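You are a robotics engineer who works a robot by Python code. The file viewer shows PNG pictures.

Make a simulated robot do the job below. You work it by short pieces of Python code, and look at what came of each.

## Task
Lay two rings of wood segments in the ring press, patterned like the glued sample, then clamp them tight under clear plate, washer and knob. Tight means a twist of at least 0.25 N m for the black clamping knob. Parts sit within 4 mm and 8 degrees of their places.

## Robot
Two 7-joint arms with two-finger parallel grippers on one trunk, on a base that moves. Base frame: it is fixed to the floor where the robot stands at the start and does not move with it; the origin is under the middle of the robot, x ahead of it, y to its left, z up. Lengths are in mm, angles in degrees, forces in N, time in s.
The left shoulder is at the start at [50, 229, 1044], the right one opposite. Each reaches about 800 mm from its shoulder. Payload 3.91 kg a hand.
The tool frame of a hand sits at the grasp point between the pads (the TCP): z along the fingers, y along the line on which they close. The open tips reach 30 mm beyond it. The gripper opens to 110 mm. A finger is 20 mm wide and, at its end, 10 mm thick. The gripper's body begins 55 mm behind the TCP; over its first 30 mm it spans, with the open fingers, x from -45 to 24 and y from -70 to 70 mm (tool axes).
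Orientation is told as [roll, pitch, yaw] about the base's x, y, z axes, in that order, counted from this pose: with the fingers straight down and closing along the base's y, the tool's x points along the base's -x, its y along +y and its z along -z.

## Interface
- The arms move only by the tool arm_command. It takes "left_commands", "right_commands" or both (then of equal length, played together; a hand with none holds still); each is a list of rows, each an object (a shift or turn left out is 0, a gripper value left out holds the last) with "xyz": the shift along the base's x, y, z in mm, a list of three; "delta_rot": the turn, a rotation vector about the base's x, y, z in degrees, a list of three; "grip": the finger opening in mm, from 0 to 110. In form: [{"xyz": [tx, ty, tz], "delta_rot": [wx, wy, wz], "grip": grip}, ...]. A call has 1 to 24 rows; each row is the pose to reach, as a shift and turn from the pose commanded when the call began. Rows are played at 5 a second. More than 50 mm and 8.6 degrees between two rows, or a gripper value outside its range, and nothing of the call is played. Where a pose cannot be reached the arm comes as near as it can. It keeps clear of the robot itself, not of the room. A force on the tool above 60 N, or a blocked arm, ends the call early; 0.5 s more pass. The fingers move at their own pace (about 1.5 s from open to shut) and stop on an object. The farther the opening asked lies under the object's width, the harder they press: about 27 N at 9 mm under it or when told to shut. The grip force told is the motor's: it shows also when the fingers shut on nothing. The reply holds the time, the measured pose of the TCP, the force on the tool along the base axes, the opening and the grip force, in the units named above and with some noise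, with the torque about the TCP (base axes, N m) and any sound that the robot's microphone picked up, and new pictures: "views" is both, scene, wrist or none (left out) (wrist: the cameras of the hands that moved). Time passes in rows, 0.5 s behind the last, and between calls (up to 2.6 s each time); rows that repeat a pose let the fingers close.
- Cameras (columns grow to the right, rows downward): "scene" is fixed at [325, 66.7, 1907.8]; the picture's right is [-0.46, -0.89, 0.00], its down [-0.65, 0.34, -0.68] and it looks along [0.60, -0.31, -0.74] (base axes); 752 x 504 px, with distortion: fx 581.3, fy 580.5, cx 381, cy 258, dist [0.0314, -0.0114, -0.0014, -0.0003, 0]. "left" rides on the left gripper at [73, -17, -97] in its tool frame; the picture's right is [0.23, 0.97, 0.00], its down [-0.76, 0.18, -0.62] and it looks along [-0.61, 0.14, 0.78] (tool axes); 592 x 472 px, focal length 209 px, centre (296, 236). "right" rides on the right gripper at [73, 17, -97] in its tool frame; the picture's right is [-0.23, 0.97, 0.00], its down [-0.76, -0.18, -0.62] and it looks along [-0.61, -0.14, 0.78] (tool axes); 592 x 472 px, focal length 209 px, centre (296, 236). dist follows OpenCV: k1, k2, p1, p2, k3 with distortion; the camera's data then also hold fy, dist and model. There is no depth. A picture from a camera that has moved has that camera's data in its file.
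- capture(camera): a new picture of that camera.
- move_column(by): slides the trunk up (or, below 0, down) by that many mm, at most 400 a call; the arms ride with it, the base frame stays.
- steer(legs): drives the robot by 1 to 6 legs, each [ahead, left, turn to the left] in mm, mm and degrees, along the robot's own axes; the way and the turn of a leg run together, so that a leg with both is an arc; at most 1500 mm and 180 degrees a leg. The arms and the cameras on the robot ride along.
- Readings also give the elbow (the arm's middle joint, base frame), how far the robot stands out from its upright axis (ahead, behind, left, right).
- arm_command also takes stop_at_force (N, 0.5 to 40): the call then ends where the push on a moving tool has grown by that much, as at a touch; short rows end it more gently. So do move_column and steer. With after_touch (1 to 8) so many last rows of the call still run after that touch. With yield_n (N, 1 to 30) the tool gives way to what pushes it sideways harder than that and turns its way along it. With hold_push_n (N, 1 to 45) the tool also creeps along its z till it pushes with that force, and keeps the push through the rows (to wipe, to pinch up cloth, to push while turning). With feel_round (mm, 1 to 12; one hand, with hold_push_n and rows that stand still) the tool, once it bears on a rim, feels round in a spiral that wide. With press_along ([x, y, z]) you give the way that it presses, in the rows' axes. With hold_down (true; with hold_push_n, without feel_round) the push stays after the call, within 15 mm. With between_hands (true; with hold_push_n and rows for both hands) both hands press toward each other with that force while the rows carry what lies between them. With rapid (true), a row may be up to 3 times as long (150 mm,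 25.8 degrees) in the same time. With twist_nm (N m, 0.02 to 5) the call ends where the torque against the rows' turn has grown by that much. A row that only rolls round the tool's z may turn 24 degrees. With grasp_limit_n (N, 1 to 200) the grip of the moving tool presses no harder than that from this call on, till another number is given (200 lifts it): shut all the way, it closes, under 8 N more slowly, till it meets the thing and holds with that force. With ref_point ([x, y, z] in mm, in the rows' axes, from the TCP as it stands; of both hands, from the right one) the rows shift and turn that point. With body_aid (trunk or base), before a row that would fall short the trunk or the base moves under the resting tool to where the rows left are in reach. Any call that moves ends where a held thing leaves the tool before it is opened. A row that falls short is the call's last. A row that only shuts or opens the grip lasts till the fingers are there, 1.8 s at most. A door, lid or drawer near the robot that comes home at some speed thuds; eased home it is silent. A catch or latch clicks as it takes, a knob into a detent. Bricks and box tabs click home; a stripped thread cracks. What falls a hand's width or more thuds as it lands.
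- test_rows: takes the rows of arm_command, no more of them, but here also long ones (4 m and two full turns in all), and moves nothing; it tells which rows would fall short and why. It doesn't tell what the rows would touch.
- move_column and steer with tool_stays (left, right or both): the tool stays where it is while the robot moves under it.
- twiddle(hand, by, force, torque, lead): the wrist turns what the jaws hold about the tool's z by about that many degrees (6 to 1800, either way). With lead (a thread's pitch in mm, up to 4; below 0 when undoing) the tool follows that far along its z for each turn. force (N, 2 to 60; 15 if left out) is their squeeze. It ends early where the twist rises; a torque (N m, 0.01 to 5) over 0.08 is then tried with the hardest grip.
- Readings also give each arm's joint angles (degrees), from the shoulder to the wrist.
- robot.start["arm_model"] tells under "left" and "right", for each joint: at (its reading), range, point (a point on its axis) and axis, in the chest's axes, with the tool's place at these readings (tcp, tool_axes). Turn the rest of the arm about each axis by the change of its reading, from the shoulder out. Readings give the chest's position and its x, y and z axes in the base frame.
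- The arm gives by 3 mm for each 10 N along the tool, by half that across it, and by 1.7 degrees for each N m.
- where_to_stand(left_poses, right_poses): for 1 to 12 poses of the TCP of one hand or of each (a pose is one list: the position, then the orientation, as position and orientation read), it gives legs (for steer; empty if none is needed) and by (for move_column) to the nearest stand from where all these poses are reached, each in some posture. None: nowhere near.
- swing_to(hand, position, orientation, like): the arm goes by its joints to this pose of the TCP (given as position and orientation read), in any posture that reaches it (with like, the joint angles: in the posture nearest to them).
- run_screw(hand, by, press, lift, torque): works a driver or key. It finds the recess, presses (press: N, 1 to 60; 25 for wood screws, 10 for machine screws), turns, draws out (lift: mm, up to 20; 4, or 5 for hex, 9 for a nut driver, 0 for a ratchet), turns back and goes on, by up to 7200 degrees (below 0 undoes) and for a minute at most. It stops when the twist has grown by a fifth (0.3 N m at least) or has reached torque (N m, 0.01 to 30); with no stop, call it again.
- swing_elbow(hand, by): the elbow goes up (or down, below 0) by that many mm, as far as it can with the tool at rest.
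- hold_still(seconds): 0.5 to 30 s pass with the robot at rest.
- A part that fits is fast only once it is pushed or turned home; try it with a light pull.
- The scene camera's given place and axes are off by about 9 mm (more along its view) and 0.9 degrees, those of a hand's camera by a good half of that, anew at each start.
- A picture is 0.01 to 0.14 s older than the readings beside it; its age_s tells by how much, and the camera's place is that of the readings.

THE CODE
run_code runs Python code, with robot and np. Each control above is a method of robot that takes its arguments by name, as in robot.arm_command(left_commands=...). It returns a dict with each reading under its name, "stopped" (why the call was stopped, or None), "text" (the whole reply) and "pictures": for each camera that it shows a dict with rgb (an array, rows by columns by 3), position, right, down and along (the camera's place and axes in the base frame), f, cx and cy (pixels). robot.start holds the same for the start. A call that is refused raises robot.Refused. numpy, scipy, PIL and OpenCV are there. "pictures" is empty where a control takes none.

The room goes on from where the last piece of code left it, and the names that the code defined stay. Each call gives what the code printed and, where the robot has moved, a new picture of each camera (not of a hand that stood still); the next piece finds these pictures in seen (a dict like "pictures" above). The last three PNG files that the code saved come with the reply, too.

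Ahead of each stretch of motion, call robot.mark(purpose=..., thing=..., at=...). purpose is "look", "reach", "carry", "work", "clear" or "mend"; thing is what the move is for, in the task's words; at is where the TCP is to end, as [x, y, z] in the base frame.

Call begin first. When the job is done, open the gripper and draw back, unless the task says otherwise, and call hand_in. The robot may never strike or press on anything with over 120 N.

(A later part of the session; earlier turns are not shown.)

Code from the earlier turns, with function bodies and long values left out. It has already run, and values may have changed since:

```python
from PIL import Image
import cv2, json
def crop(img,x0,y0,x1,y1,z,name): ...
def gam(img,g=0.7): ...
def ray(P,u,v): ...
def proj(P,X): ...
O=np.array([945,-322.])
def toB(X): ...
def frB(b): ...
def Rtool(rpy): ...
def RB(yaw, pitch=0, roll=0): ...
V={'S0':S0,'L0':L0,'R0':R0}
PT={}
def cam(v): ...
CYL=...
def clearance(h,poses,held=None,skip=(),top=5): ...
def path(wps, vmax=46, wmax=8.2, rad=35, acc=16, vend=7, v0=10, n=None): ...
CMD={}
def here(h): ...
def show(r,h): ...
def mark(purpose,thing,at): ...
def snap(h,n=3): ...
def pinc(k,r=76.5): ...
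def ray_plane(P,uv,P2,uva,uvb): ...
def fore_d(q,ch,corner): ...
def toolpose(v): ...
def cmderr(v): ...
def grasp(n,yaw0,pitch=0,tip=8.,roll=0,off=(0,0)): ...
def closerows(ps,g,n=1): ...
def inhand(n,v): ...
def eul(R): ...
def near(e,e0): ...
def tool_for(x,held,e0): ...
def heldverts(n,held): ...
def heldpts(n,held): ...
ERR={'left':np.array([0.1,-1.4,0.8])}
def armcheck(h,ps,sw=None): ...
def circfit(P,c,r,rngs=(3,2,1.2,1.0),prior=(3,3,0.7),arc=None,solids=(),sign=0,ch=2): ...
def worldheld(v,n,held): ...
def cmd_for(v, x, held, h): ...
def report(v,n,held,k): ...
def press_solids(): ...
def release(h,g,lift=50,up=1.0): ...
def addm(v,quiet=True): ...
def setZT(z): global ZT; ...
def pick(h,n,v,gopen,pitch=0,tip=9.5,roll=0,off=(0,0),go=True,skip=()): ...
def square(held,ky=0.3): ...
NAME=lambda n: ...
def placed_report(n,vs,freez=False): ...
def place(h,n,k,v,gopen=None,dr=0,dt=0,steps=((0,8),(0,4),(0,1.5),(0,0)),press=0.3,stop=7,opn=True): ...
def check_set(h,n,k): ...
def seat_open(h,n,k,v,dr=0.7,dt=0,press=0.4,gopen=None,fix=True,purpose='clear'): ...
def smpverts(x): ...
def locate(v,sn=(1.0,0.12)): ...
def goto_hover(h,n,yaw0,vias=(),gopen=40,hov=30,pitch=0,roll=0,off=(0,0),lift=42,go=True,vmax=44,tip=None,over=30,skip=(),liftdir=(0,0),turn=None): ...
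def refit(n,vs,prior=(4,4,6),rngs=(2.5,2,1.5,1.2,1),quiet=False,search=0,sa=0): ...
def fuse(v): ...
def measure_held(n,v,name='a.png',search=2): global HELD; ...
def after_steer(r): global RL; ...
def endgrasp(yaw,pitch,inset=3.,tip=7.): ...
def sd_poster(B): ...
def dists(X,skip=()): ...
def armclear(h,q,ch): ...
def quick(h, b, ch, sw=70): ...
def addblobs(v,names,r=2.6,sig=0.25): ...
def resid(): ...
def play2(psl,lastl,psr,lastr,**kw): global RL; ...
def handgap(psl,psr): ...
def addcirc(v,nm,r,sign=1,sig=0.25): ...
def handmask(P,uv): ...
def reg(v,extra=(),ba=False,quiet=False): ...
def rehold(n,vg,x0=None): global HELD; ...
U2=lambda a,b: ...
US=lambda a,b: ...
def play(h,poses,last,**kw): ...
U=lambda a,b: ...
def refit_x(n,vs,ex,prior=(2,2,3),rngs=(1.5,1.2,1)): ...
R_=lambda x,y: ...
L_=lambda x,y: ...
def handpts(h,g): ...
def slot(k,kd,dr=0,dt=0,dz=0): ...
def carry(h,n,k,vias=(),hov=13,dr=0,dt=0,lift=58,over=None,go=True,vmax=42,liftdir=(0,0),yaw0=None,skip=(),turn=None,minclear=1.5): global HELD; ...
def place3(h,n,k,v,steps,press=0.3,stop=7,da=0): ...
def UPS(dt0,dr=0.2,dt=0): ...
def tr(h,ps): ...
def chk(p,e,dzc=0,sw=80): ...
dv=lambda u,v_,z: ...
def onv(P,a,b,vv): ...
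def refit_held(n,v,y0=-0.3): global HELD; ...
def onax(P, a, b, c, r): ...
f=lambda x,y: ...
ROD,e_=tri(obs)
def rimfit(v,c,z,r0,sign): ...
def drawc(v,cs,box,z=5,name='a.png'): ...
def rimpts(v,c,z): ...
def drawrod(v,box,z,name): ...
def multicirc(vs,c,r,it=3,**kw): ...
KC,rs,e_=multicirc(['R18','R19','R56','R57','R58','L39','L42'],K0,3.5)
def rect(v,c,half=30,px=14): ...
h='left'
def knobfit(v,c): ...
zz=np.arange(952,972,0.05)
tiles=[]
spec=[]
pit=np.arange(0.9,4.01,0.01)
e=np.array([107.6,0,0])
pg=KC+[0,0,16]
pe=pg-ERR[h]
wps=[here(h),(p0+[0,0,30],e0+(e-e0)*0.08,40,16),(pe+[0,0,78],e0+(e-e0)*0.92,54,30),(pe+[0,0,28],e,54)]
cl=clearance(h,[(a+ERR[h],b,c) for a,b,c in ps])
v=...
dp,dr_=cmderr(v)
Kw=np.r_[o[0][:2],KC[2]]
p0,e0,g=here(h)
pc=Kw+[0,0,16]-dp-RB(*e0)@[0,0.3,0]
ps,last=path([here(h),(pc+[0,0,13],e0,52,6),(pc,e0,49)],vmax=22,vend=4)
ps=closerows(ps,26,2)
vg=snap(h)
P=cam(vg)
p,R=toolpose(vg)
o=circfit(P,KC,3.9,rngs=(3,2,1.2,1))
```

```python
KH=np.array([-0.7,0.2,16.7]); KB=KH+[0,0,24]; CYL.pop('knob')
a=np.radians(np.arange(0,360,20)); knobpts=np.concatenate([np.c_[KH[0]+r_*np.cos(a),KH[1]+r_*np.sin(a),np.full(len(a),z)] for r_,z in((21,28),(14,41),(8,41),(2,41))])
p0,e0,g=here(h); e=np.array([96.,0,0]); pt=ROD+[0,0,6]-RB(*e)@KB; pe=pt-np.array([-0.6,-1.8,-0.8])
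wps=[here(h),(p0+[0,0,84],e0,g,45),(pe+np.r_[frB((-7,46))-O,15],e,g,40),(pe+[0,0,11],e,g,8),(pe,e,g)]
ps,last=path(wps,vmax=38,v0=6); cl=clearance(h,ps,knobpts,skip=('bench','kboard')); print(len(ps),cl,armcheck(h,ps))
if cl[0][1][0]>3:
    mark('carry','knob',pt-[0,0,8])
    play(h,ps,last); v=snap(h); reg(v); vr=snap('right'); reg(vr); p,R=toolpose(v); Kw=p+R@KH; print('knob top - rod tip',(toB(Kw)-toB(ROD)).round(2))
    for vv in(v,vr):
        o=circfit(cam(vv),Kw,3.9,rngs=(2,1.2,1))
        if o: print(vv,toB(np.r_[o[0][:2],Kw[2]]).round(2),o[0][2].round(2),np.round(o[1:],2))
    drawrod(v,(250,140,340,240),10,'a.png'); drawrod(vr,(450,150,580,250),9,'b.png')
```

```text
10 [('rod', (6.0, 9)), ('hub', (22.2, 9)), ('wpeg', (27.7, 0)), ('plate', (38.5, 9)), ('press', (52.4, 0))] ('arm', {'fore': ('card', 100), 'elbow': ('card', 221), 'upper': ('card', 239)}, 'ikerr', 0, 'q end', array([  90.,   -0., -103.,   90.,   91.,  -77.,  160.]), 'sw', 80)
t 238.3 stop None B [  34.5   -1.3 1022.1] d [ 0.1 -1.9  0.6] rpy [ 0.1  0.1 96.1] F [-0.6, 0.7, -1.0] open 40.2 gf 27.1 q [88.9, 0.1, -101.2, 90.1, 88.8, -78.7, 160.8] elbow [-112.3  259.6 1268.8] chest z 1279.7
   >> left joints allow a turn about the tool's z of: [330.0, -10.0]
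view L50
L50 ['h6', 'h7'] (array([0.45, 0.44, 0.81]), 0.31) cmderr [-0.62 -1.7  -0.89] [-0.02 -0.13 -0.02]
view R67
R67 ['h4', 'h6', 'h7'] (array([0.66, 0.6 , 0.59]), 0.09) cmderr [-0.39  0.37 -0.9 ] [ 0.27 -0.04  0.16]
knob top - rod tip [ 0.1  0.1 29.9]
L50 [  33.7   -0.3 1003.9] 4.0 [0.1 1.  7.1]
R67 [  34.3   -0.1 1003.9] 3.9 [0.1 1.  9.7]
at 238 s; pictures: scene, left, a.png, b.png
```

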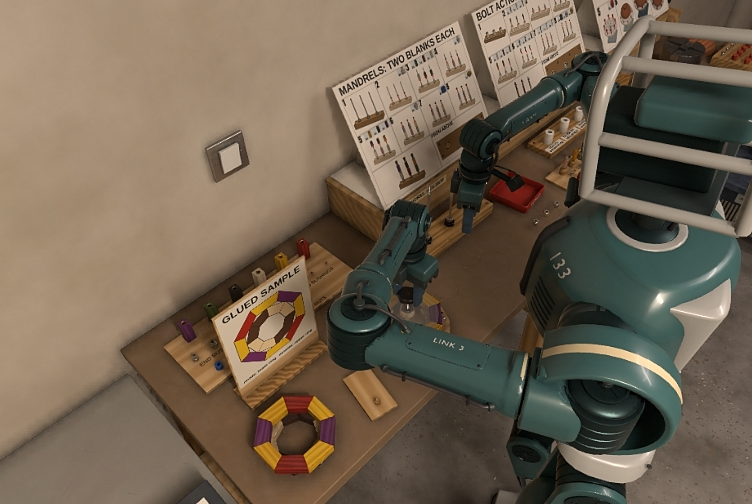

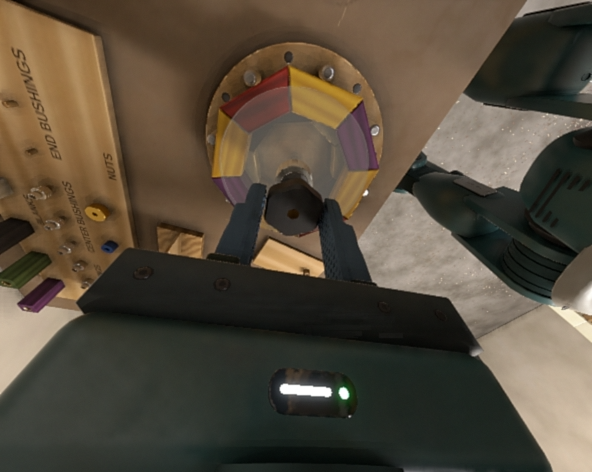

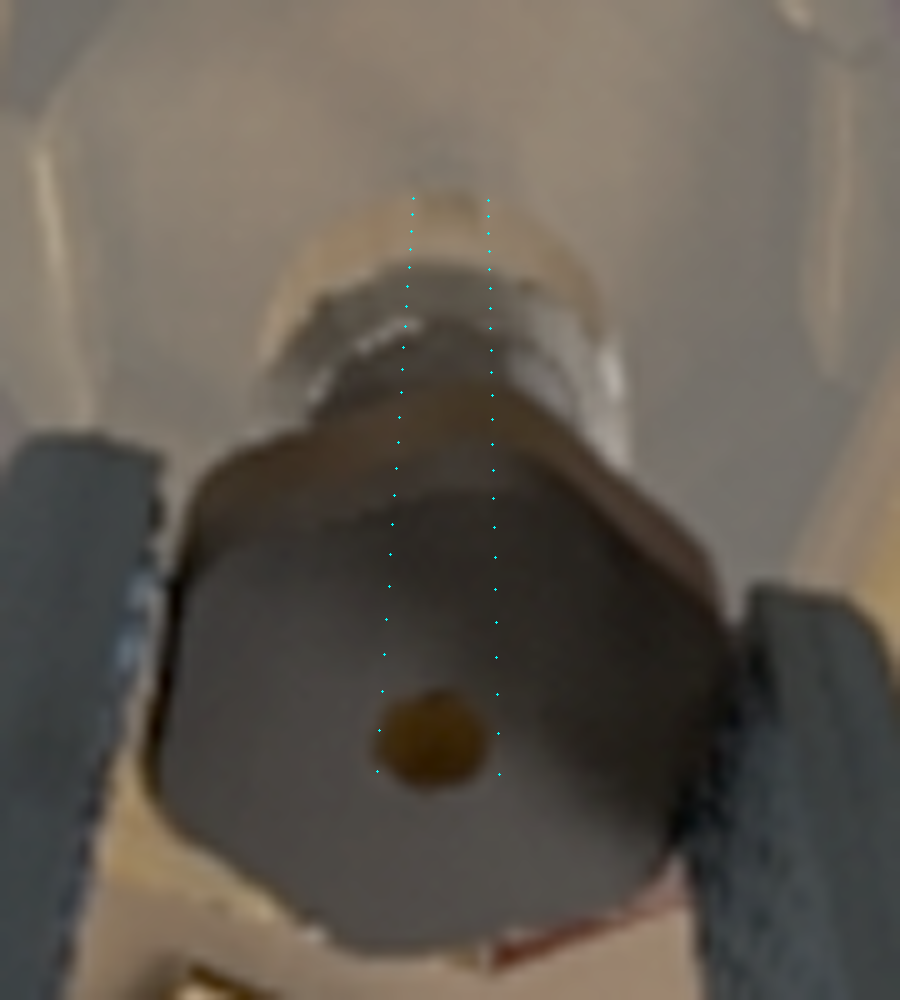

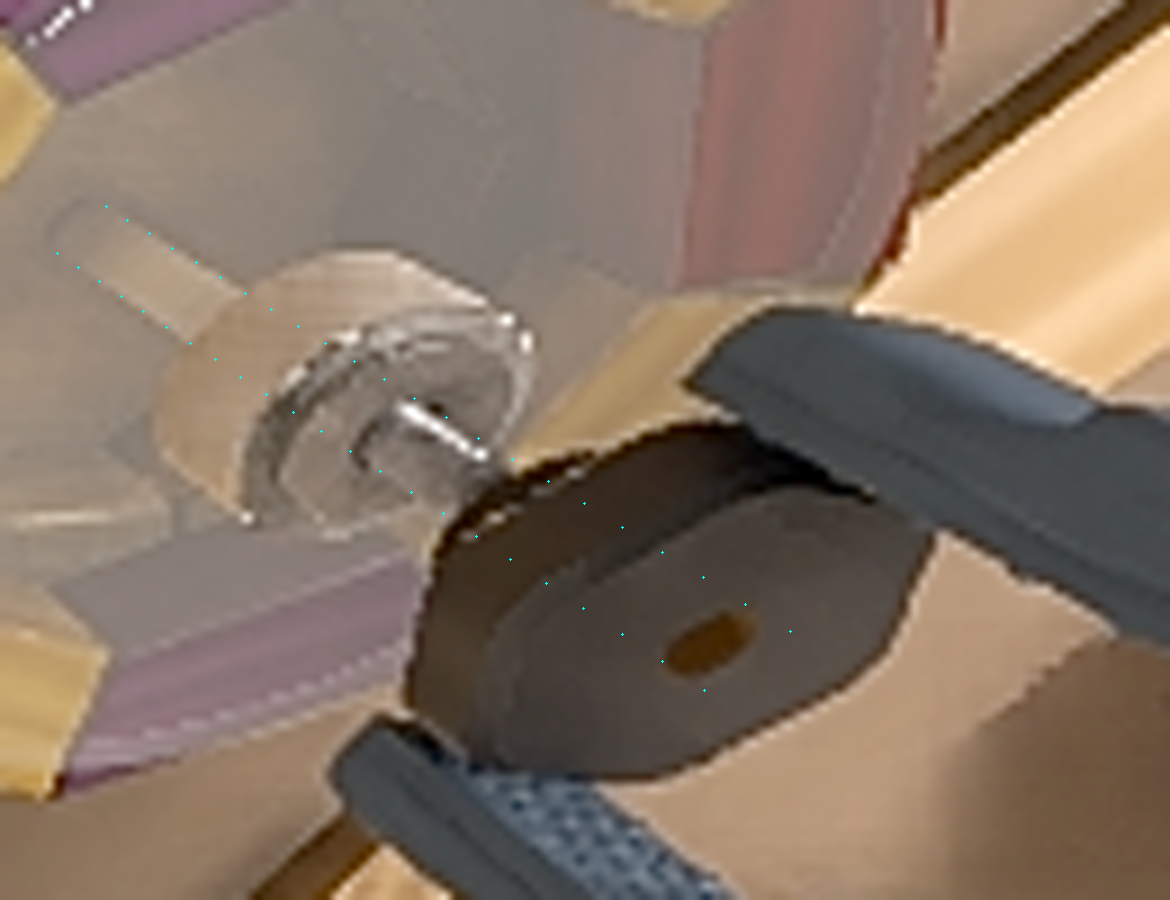

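```python
p0,e0,g=here(h); dp0,_=cmderr(v); z_hov=toolpose(v)[0][2]
zs=[2.5,4.5,6,7.5,9,10.5,12,13.5,15,16.5,18]
ps=[(p0-[0,0,z],RB(*e0),g) for z in zs]
r=play(h,ps,np.r_[ps[-1][0],e0,g],stop_at_force=3); print(r['stopped']); print(r['text'][:420])
v=snap(h); reg(v); p,R=toolpose(v); print('TCP',toB(p).round(2),'went',z_hov-p[2],'knob bottom',toB(p+R@KB).round(2))
if r['stopped']: CMD[h]['p']=np.r_[p0[:2],p[2]-dp0[2]]
vr=snap('right'); reg(vr)
def knobtop(v,vr):
    p,R=toolpose(v); Kw=p+R@KH; out=[]
    for vv in(v,vr):
        if vv is None: continue
        o=circfit(cam(vv),Kw,3.9,rngs=(3,2,1.2,1))
        if o is None: continue
        uv=proj(cam(vv),np.r_[o[0][:2],Kw[2]])[0]; X=onax_pt(cam(vv),uv); out.append((vv,round(X[0],2),round(X[1],2),round(o[3],1)))
    return out
def onax_pt(P,uv):
    o,d=ray(P,*uv); s=((ROD[:2]-o[:2])@d[:2])/(d[:2]@d[:2]); X=o+s*d; t=np.array([-d[1],d[0]])/np.linalg.norm(d[:2]); return float(X[2]),float((X[:2]-ROD[:2])@t)
print(knobtop(v,vr)); drawrod(vr,(450,150,580,250),9,'b.png')
```

```text
t 240.2 stop stopped in row 7 (left hand): the force on the tool changed by as much as was asked; the commanded pose now lies on the row's line, as far along as the tool got B [  32.7    0.6 1013. ] d [-2.2 -0.6  9.5] rpy [ 0.1  0.1 96.1] F [-0.3, -0.1, -0.3] open 40.2 gf 27.0 q [88.0, -0.1, -101.8, 89.6, 88.0, -78.1, 160.7] elbow [-109.   257.9 1263.9] chest z 1279.7
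   >> left joints allow a turn about the tool's z of: [330.0, -10.0]
   >> stopped in row 7 (left hand): the force on the tool changed by as much as was asked; the commanded pose now lies on the row's line, as far along as the tool got
stopped in row 7 (left hand): the force on the tool changed by as much as was asked; the commanded pose now lies on the row's line, as far along as the tool got
t: 240.2
left_position: [975.9, -311.2, 1013.0]
left_orientation: [0.1, 0.1, 114.3]
left_ft_force: [-0.3, -0.1, -0.3]
left_torque: [-0.01, 0.03, -0.01]
left_opening: 40.2
left_gripper_force: 27.0
left_joint angles: [88.0, -0.1, -101.8, 89.6, 88.0, -78.1, 160.7]
left_elbow: [760.9, -111.0, 1263.9]
right_position: [1062.3, -509.5, 1070.4]
right_orientation: [0.1, -0.4, 46.3]
right_ft_force: [-0.4, 0.6, 0.1]
right_torqu
view L51
L51 ['h5', 'h6', 'h7'] (array([0.44, 0.43, 0.43]), 0.19) cmderr [-0.48 -2.    8.33] [-0.13 -0.06  0.04]
TCP [  34.    -1.2 1011.8] went 8.777320864654712 knob bottom [ 33.7  -0.7 971.1]
view R68
R68 ['h4', 'h6', 'h7'] (array([0.67, 0.61, 0.6 ]), 0.12) cmderr [-0.46  0.12 -0.69] [ 0.28 -0.04  0.18]
[('L51', 994.65, -0.03, 8.0), ('R68', 995.0, -0.33, 9.1)]
at 240 s; pictures: scene, left, b.png
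```

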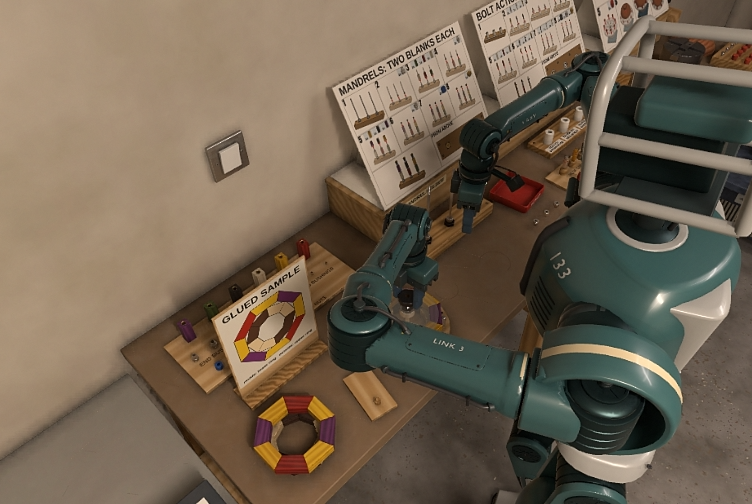

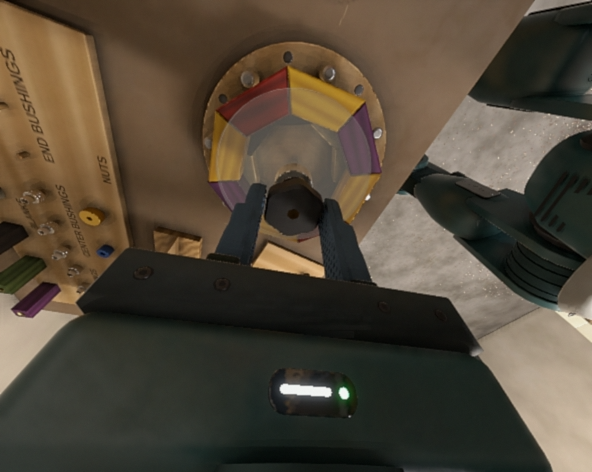

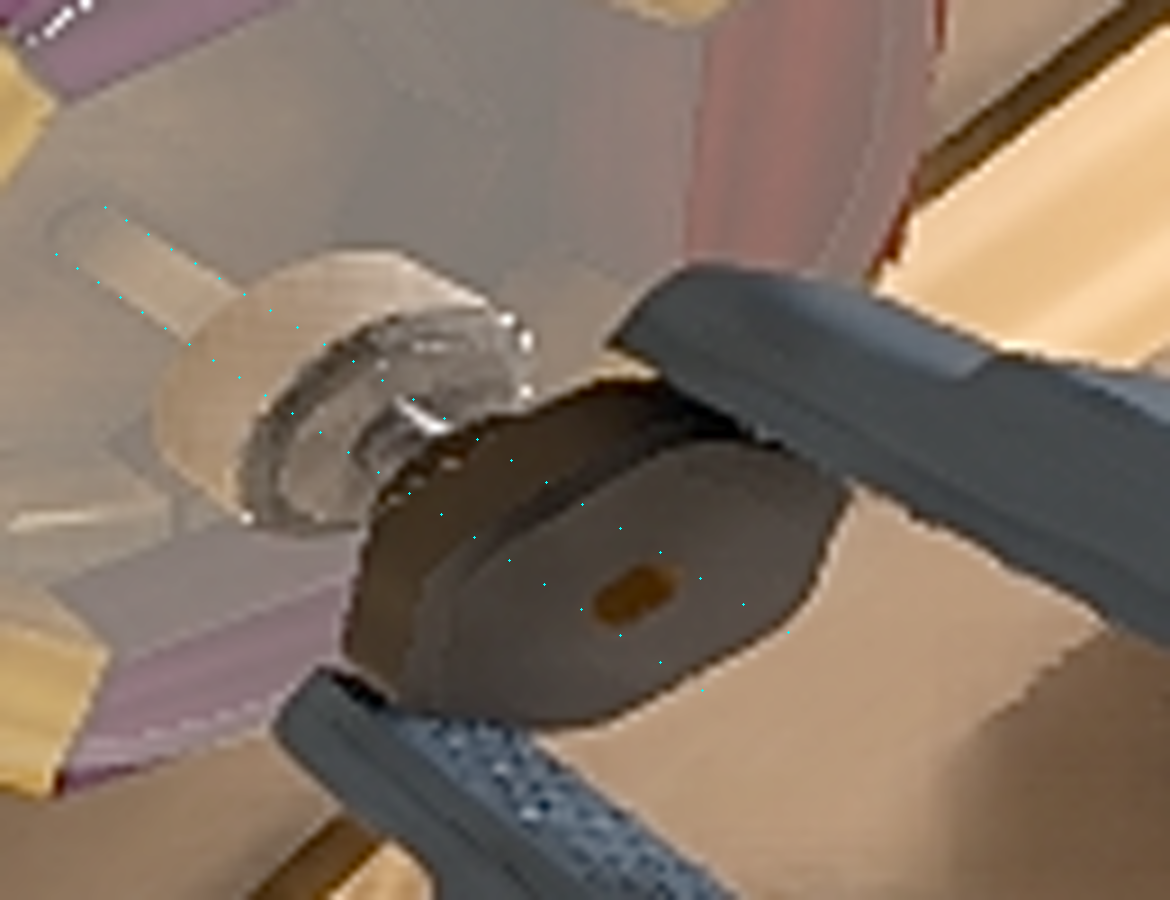

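```python
p,R=toolpose(v); ref=(R@np.array([-0.6,0,0])).round(2).tolist(); ang=np.cumsum([4,10,16,20]+[22]*10+[18,12]); print(ang,ref)
rows=[{'delta_rot':[0,0,-float(a)]} for a in ang]
print(robot.test_rows(left_commands=rows)['text'])
mark('work','knob',p-[0,0,1])
try:
    r=robot.arm_command(left_commands=rows,hold_push_n=5,twist_nm=0.15,ref_point=ref); RL=r; print(r['text'][:1500])
except robot.Refused as ex: print('refused',ex)
```

```text
[  4  14  30  50  72  94 116 138 160 182 204 226 248 270 288 300] [-0.25, 0.55, -0.0]
every row is in reach
t: 244.0
left_position: [977.5, -311.2, 1005.4]
left_orientation: [0.1, 0.0, 174.0]
left_ft_force: [-5.0, 0.2, 4.5]
left_torque: [0.0, -0.04, 0.05]
left_opening: 40.2
left_gripper_force: 27.5
left_joint angles: [85.4, 0.1, -100.5, 89.1, 85.6, -79.4, -139.9]
left_elbow: [763.3, -110.3, 1253.2]
right_position: [1061.8, -509.6, 1070.7]
right_orientation: [0.1, -0.4, 46.3]
right_ft_force: [-0.3, 0.5, 0.2]
right_torque: [-0.01, 0.02, -0.02]
right_opening: 44.4
right_gripper_force: 0.0
right_joint angles: [93.7, 79.4, -98.6, 137.5, -93.4, 85.8, -124.5]
right_elbow: [1101.7, -807.1, 1282.3]
left joints allow a turn about the tool's z of: [30.0, -330.0]
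trunk travel left (down, up): [-500.0, 3.0]
robot x, y, heading: [647.1, -513.4, 43.7]
stands out: [465.0, 295.0, 295.0, 592.0]
chest position: [644.3, -511.9, 1279.7]
chest axes: [[0.7232, 0.6907, 0.0007], [-0.6907, 0.7232, -0.0004], [-0.0007, -0.0002, 1.0]]
at 244 s; pictures: scene, left
```

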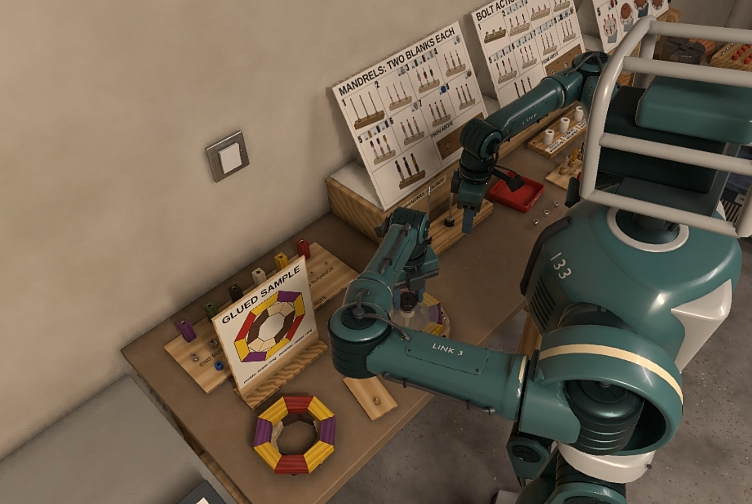

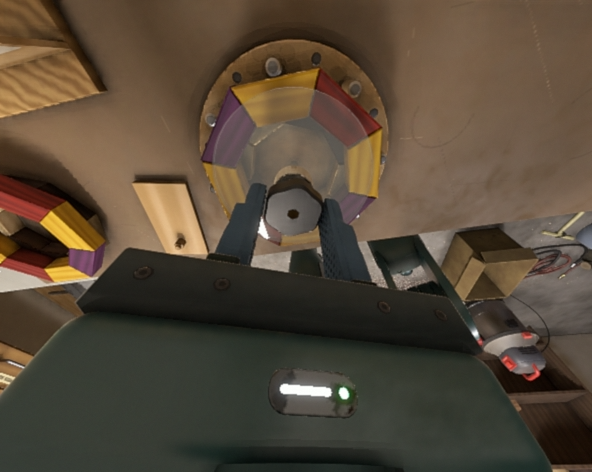

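```python
CMD[h]['e']=CMD[h]['e']+[-300,0,0]; CMD[h]['p']=np.array(r['left_position'])-[0,0,1.5]
v=snap(h); reg(v); vr=snap('right'); reg(vr); p,R=toolpose(v); print('TCP',toB(p).round(2),'knob',toB(p+R@KH).round(2)); print(knobtop(v,vr))
drawrod(v,(250,140,340,240),10,'a.png'); drawrod(vr,(450,150,580,250),9,'b.png')
```

```text
view L52
L52 ['h0', 'h6', 'h7'] (array([0.41, 0.42, 0.5 ]), 0.48) cmderr [ 0.05 -0.48  0.  ] [-0.05  0.07  0.06]
view R69
R69 ['h4', 'h5', 'h6', 'h7'] (array([0.63, 0.57, 0.61]), 0.35) cmderr [-1.28  0.05 -0.22] [ 0.28 -0.16  0.15]
TCP [  34.1   -0.4 1003.9] knob [ 33.4  -0.3 987.2]
[('L52', 987.54, -0.05, 19.3), ('R69', 988.36, -0.08, 1.4)]
at 244 s; pictures: a.png, b.png
```

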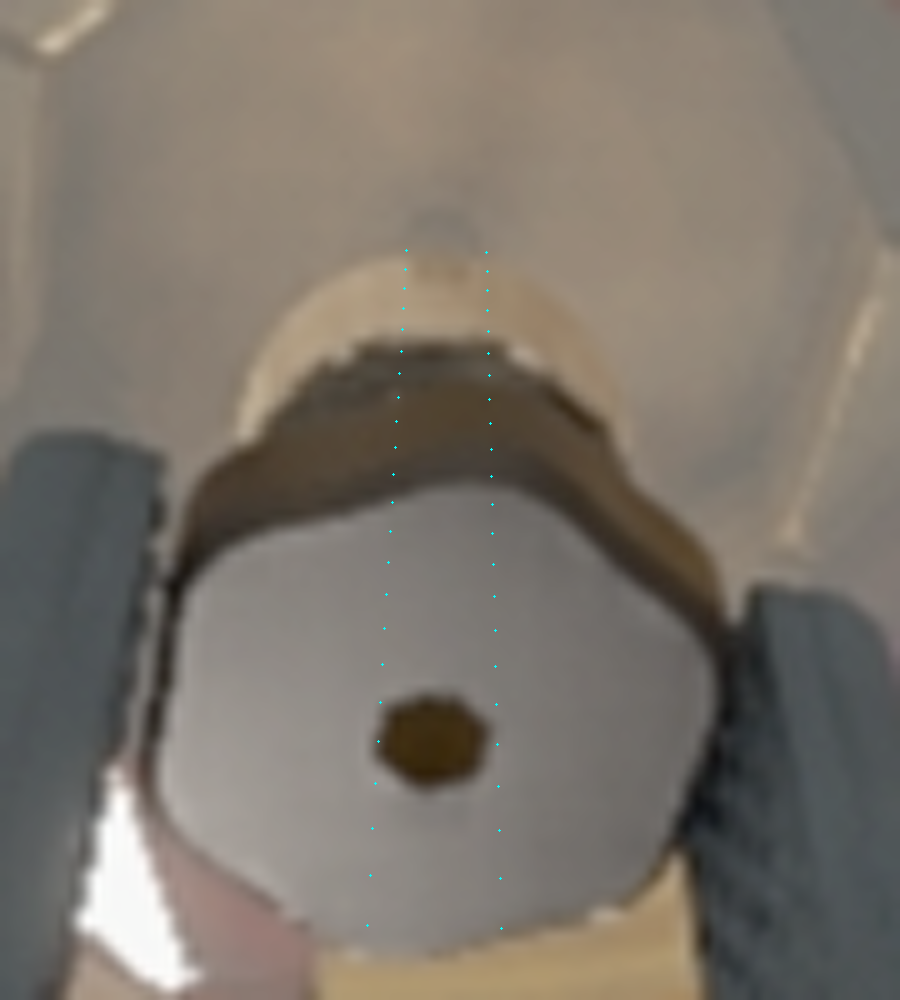

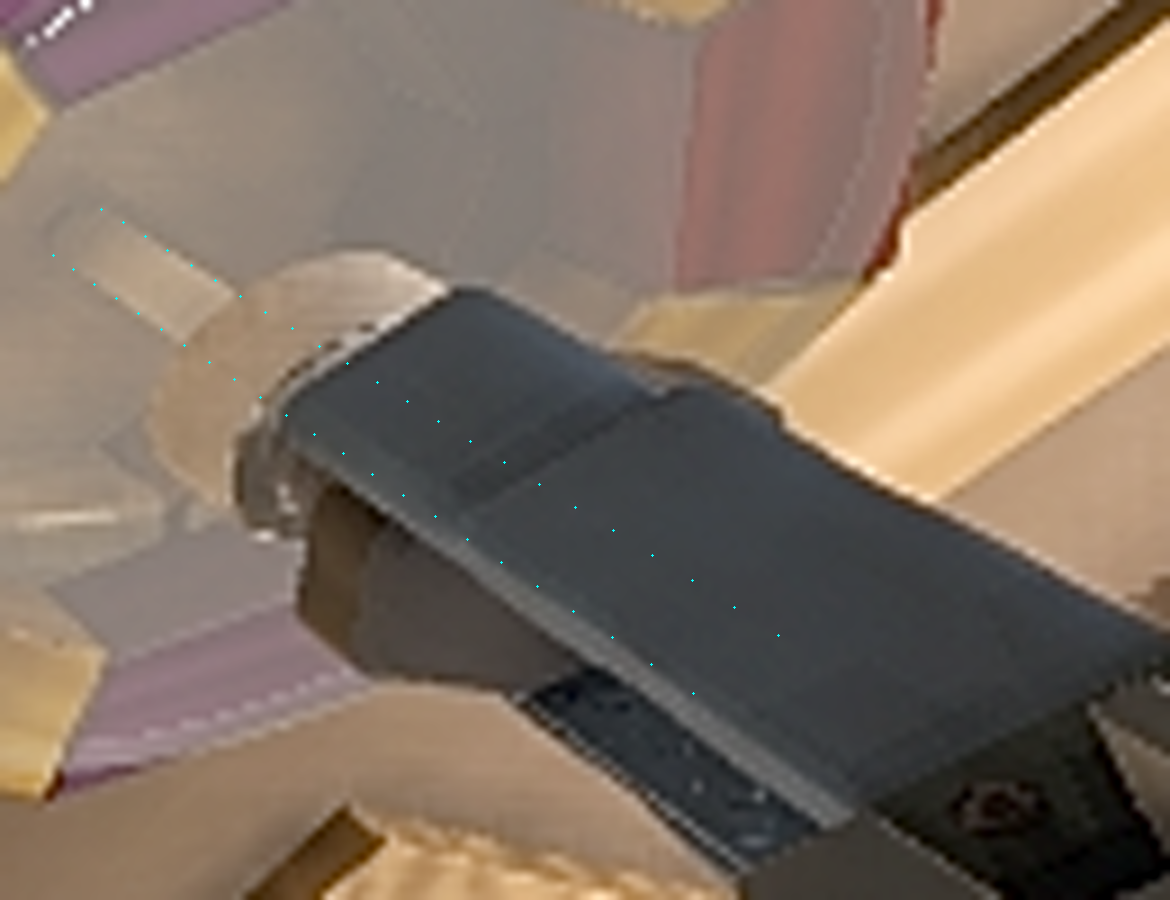

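```python
sh=np.r_[frB((-1.0,0.3))-O,1.2]
ang=np.cumsum([10,20]+[24]*10+[18,12]); mark('work','knob',ROD*[1,1,0]+[0,0,1001.5])
rows=[{'grip':50},{'xyz':sh.tolist(),'grip':50}]+[{'xyz':sh.tolist(),'delta_rot':[0,0,float(a)],'grip':50} for a in ang]
r=robot.arm_command(left_commands=rows); RL=r; CMD[h]['e']=CMD[h]['e']+[300,0,0]; CMD[h]['p']=CMD[h]['p']+sh; CMD[h]['g']=50; show(r,h)
v=snap(h); reg(v); vr=snap('right'); reg(vr); p,R=toolpose(v); print('TCP',toB(p).round(2)); print(knobtop(v,vr))
drawrod(vr,(450,150,580,250),9,'b.png')
```

```text
t 248.4 stop None B [  34.    -0.3 1003.1] d [ 0.9 -0.5 -2. ] rpy [ 0.2  0.2 96.2] F [0.4, -0.3, 0.3] open 50.1 gf 0.0 q [72.9, 1.1, -87.1, 89.2, 73.2, -92.1, 158.2] elbow [-122.9  257.2 1186.7] chest z 1277.3
   >> left joints allow a turn about the tool's z of: [330.0, -30.0]
view L53
L53 ['h5', 'h6', 'h7'] (array([0.42, 0.41, 0.48]), 0.13) cmderr [ 0.87 -0.73 -3.13] [-0.34  0.17  0.36]
view R70
R70 ['h4', 'h5', 'h6', 'h7'] (array([0.59, 0.56, 0.6 ]), 0.27) cmderr [-0.89  0.01 -0.34] [ 0.31 -0.14  0.15]
TCP [  33.9   -0.6 1002. ]
[('L53', 987.42, 0.06, 7.6), ('R70', 987.57, 0.12, 10.3)]
at 248 s; pictures: scene, left, b.png
```

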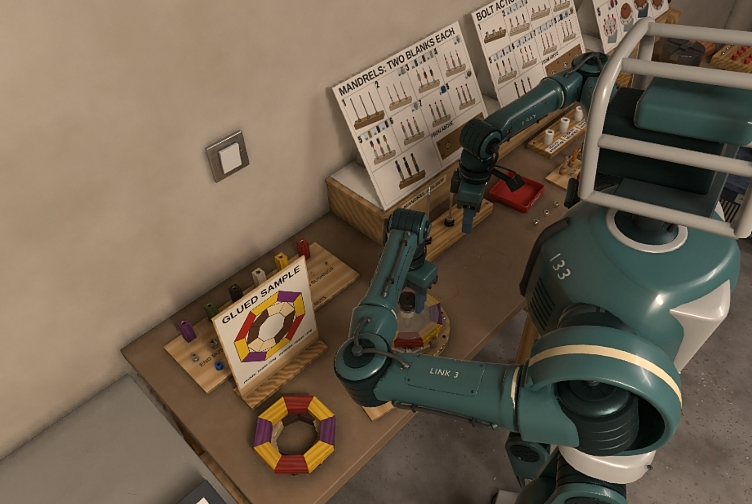

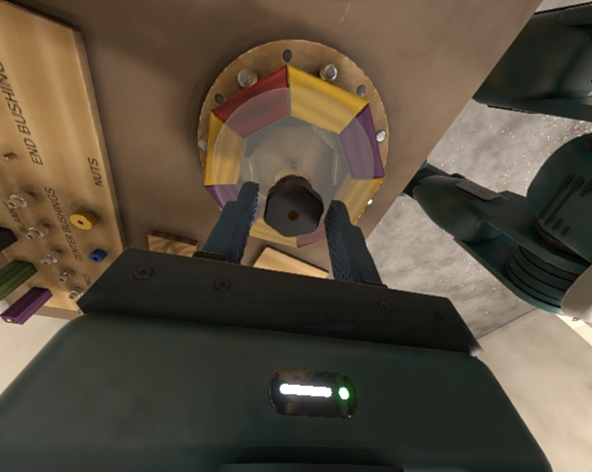

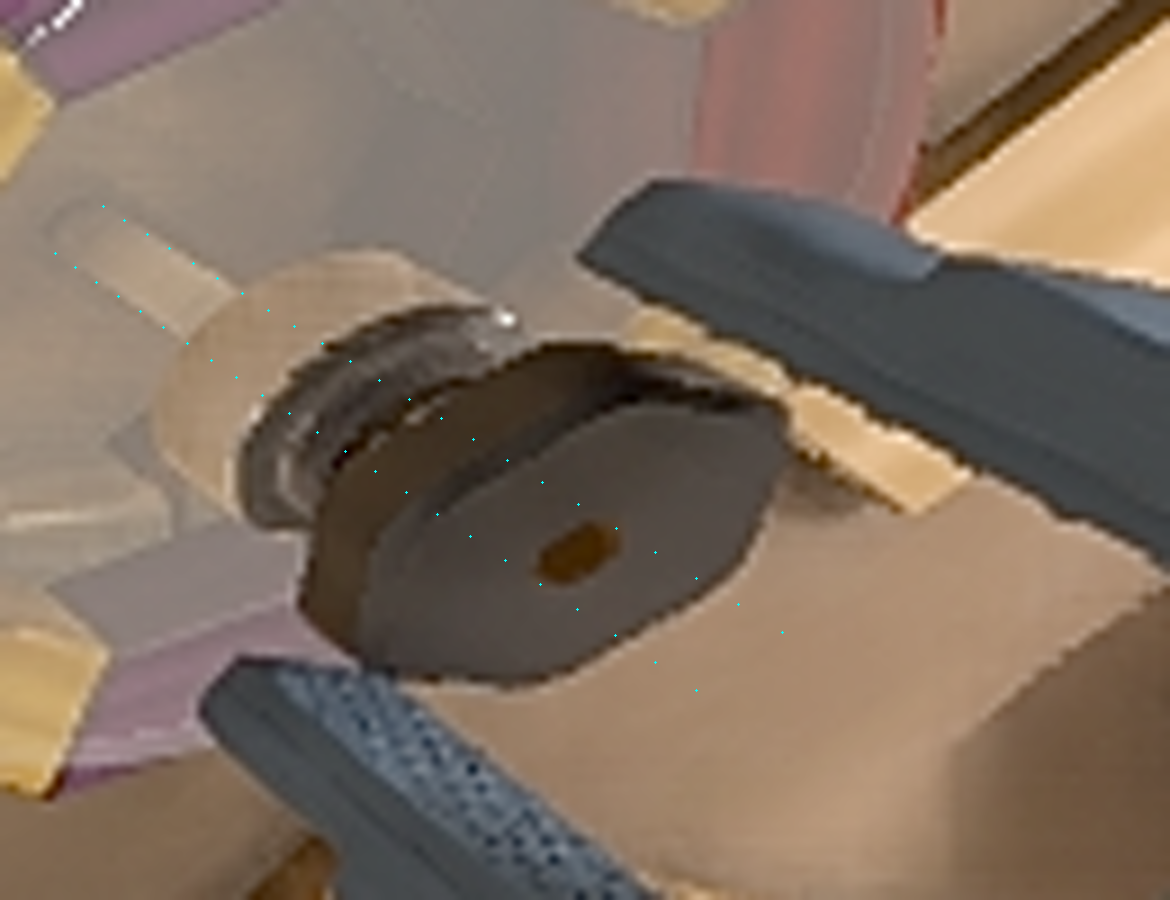

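```python
mark('work','knob',ROD*[1,1,0]+[0,0,999])
r=robot.twiddle(hand='left',by=1440,force=20,torque=0.45,lead=1.25); RL=r; print(r['text']); print({k:x for k,x in r.items() if k not in('text','pictures') and not k.startswith(('right_','chest'))})
```

```text
t: 310.0
left_position: [976.5, -312.1, 1000.1]
left_orientation: [0.0, -0.3, 164.7]
left_ft_force: [0.2, -0.8, 0.4]
left_mean force: [0.06, 0.01, 0.07]
left_torque: [0.0, -0.03, 0.02]
left_opening: 61.1
left_gripper_force: 0.1
left_joint angles: [71.5, 0.7, -86.4, 88.9, 71.5, -93.2, -152.0]
left_elbow: [744.4, -118.1, 1180.7]
right_position: [1062.3, -509.5, 1070.4]
right_orientation: [0.1, -0.4, 46.3]
right_ft_force: [0.5, 0.0, 0.1]
right_mean force: [0.19, 0.04, 0.11]
right_torque: [-0.01, 0.0, -0.03]
right_opening: 44.4
right_gripper_force: 0.0
right_joint angles: [93.8, 79.4, -98.5, 137.5, -93.2, 86.0, -124.5]
right_elbow: [1102.1, -807.6, 1280.1]
trunk travel left (down, up): [-498.0, 5.0]
robot x, y, heading: [647.1, -513.4, 43.7]
stands out: [456.0, 295.0, 295.0, 592.0]
chest position: [645.1, -510.8, 1278.9]
chest axes: [[0.7232, 0.6907, 0.0], [-0.6907, 0.7232, 0.0], [0.0, 0.0, 1.0]]
fingers rolled: 1210.0
strokes: 7
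{'stopped': None, 't': 310.0, 'left_position': [976.5, -312.1, 1000.1], 'left_orientation': [0.0, -0.3, 164.7], 'left_ft_force': [0.2, -0.8, 0.4], 'left_mean force': [0.06, 0.01, 0.07], 'left_torque': [0.0, -0.03, 0.02], 'left_opening': 61.1, 'left_gripper_force': 0.1, 'left_joint angles': [71.5, 0.7, -86.4, 88.9, 71.5, -93.2, -152.0], 'left_elbow': [744.4, -118.1, 1180.7], 'trunk travel left (down, up)': [-498.0, 5.0], 'robot x, y, heading': [647.1, -513.4, 43.7], 'stands out': [456.0, 295.0, 295.0, 592.0], 'fingers rolled': 1210.0, 'strokes': 7}
at 310 s; pictures: scene, left
```

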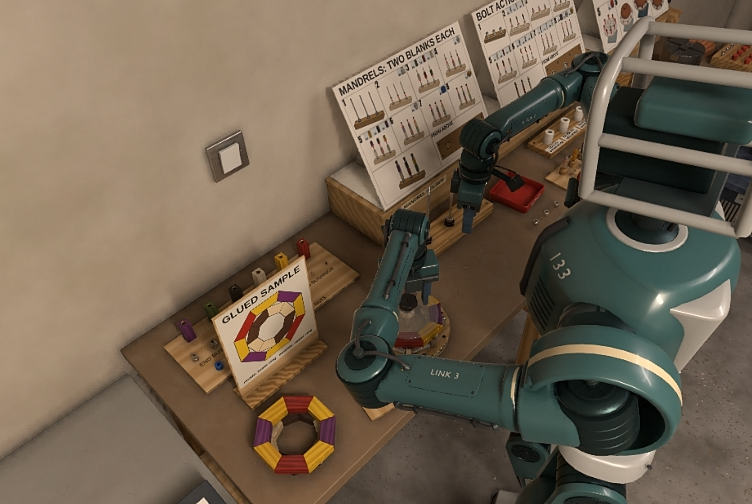

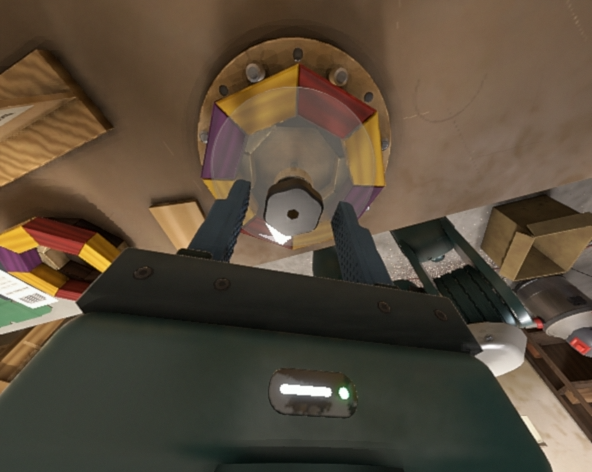

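```python
def resync(h,r,yawnear):
    e=eul(Rtool(r[h+'_orientation'])); CMD[h]=dict(p=np.array(r[h+'_position']),e=near(e,np.array([yawnear,0,0])),g=float(r[h+'_opening']))
resync(h,r,-213); print(CMD[h])
v=snap(h); reg(v); vr=snap('right'); reg(vr); p,R=toolpose(v); print('TCP',toB(p).round(2)); print(knobtop(v,vr))
drawrod(v,(250,140,340,240),10,'a.png'); drawrod(vr,(450,150,580,250),9,'b.png')
```

```text
{'p': array([ 976.5, -312.1, 1000.1]), 'e': array([-213.5,    0.3,    0. ]), 'g': 61.1}
view L54
L54 ['h0', 'h6'] (array([0.41, 0.44, 0.38]), 0.03) cmderr [ 0.85 -0.04 -0.65] [ 0.11 -0.01 -0.25]
view R71
R71 ['h4', 'h5', 'h6', 'h7'] (array([0.59, 0.56, 0.6 ]), 0.18) cmderr [-0.79 -0.   -0.4 ] [ 0.29 -0.13  0.14]
TCP [ 33.8  -0.7 999.5]
[('L54', 983.67, 0.11, 22.8), ('R71', 983.77, -0.6, 11.5)]
at 310 s; pictures: a.png, b.png
```

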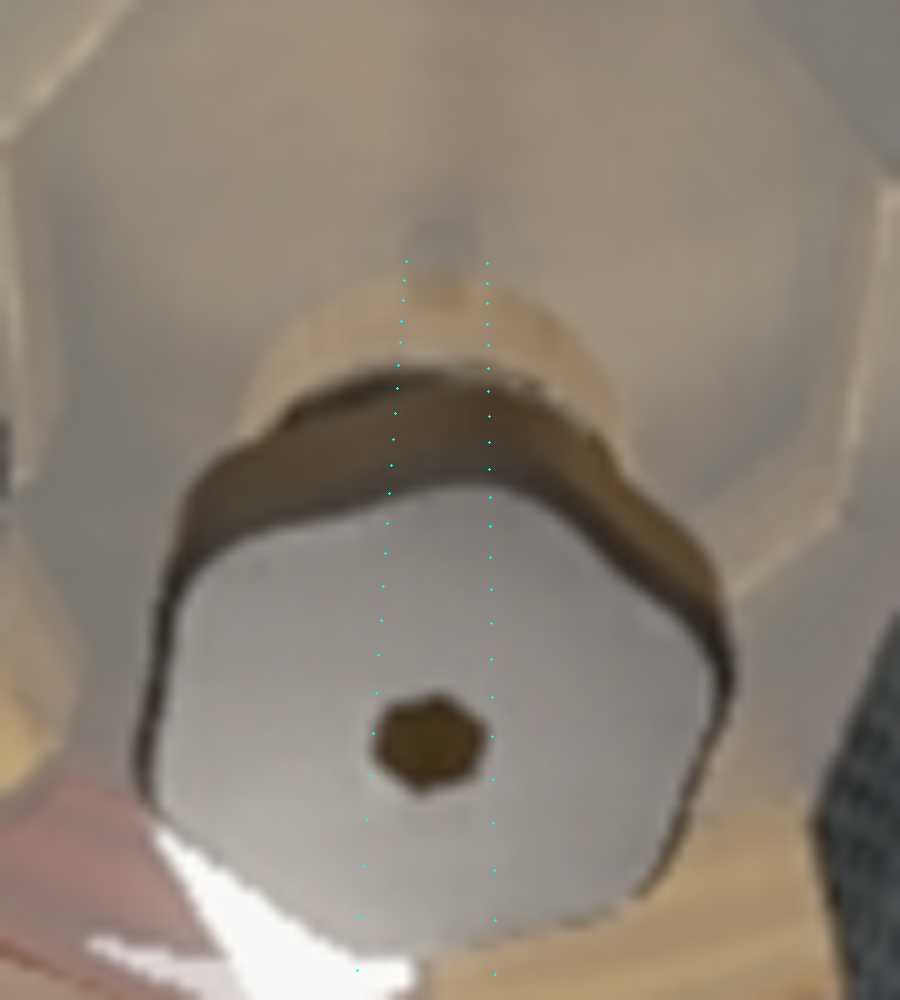

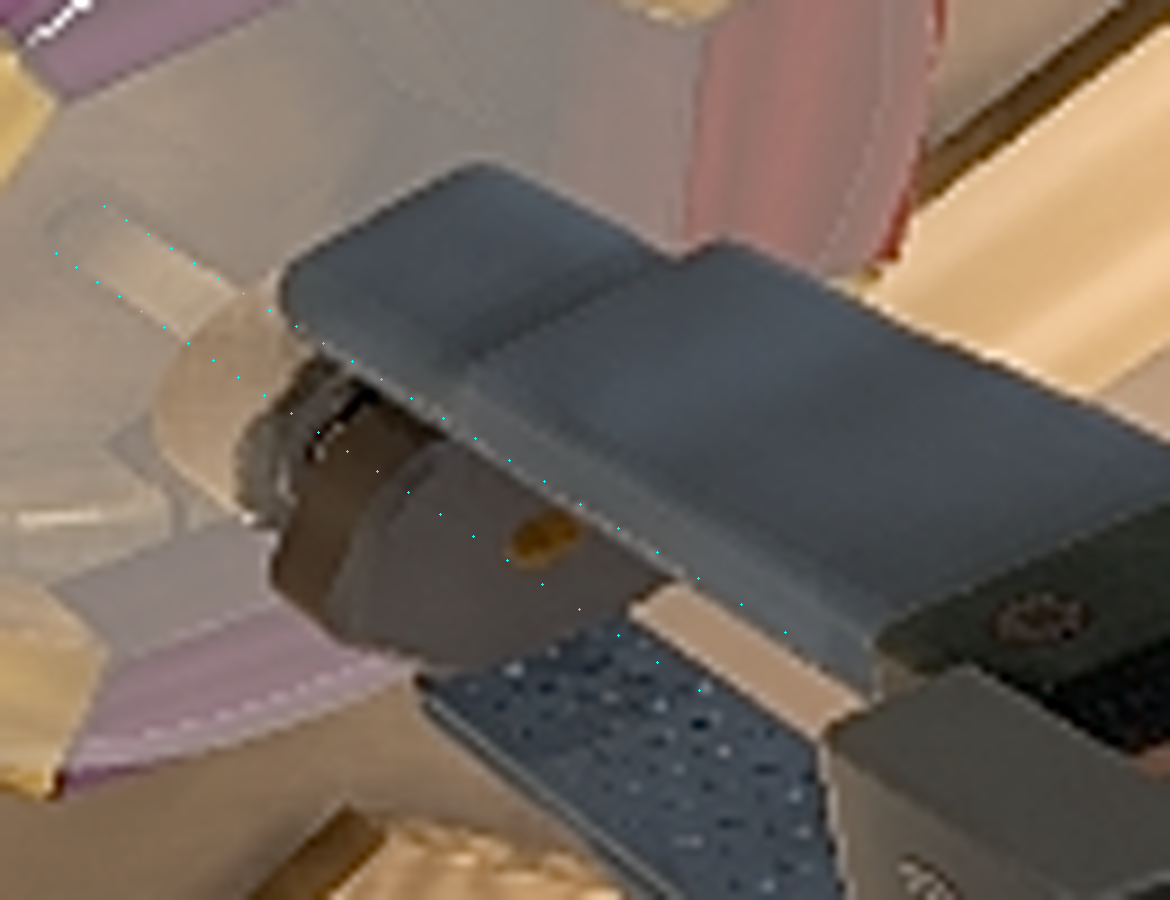

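```python
mark('work','knob',ROD*[1,1,0]+[0,0,998])
r=robot.twiddle(hand='left',by=1080,force=20,torque=0.45,lead=1.25); RL=r; print({k:x for k,x in r.items() if k not in('text','pictures') and not k.startswith(('right_','chest'))})
print([l for l in r['text'].split('\n') if not l.startswith(('left_','right_','chest','robot','stands','trunk'))])
resync(h,r,r['left_joint angles'][6]-62)
v=snap(h); reg(v); vr=snap('right'); reg(vr); p,R=toolpose(v); print('TCP',toB(p).round(2)); print(knobtop(v,vr))
drawrod(v,(250,140,340,240),10,'a.png'); drawrod(vr,(450,150,580,250),9,'b.png')
```

```text
{'stopped': 'the twist at the wrist rose to the torque asked for', 't': 332.8, 'left_position': [976.1, -312.0, 1000.2], 'left_orientation': [0.0, 0.3, 6.8], 'left_ft_force': [0.0, 0.2, 0.1], 'left_mean force': [0.11, 0.02, -0.06], 'left_torque': [0.01, 0.01, -0.02], 'left_opening': 61.1, 'left_gripper_force': 0.1, 'left_joint angles': [48.1, -5.9, -61.3, 89.1, 42.9, -114.2, 36.3], 'left_elbow': [725.5, -183.4, 1080.6], 'trunk travel left (down, up)': [-499.0, 4.0], 'robot x, y, heading': [647.1, -513.4, 43.7], 'stands out': [431.0, 295.0, 295.0, 592.0], 'fingers rolled': 26.0, 'strokes': 2}
['t: 332.8', 'fingers rolled: 26.0', 'strokes: 2', 'stopped: the twist at the wrist rose to the torque asked for']
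view L55
L55 ['h3', 'h4'] (array([0.41, 0.41, 0.58]), 0.12) cmderr [ 0.24  0.08 -0.7 ] [-0.08 -0.19  0.01]
view R72
R72 ['h4', 'h5', 'h6', 'h7'] (array([0.58, 0.55, 0.59]), 0.14) cmderr [-0.73  0.   -0.4 ] [ 0.29 -0.12  0.14]
TCP [ 32.9  -0.2 999.5]
[('L55', 983.77, 0.07, 6.4), ('R72', 981.82, -1.83, 1.2)]
at 333 s; pictures: scene, left, a.png, b.png
```

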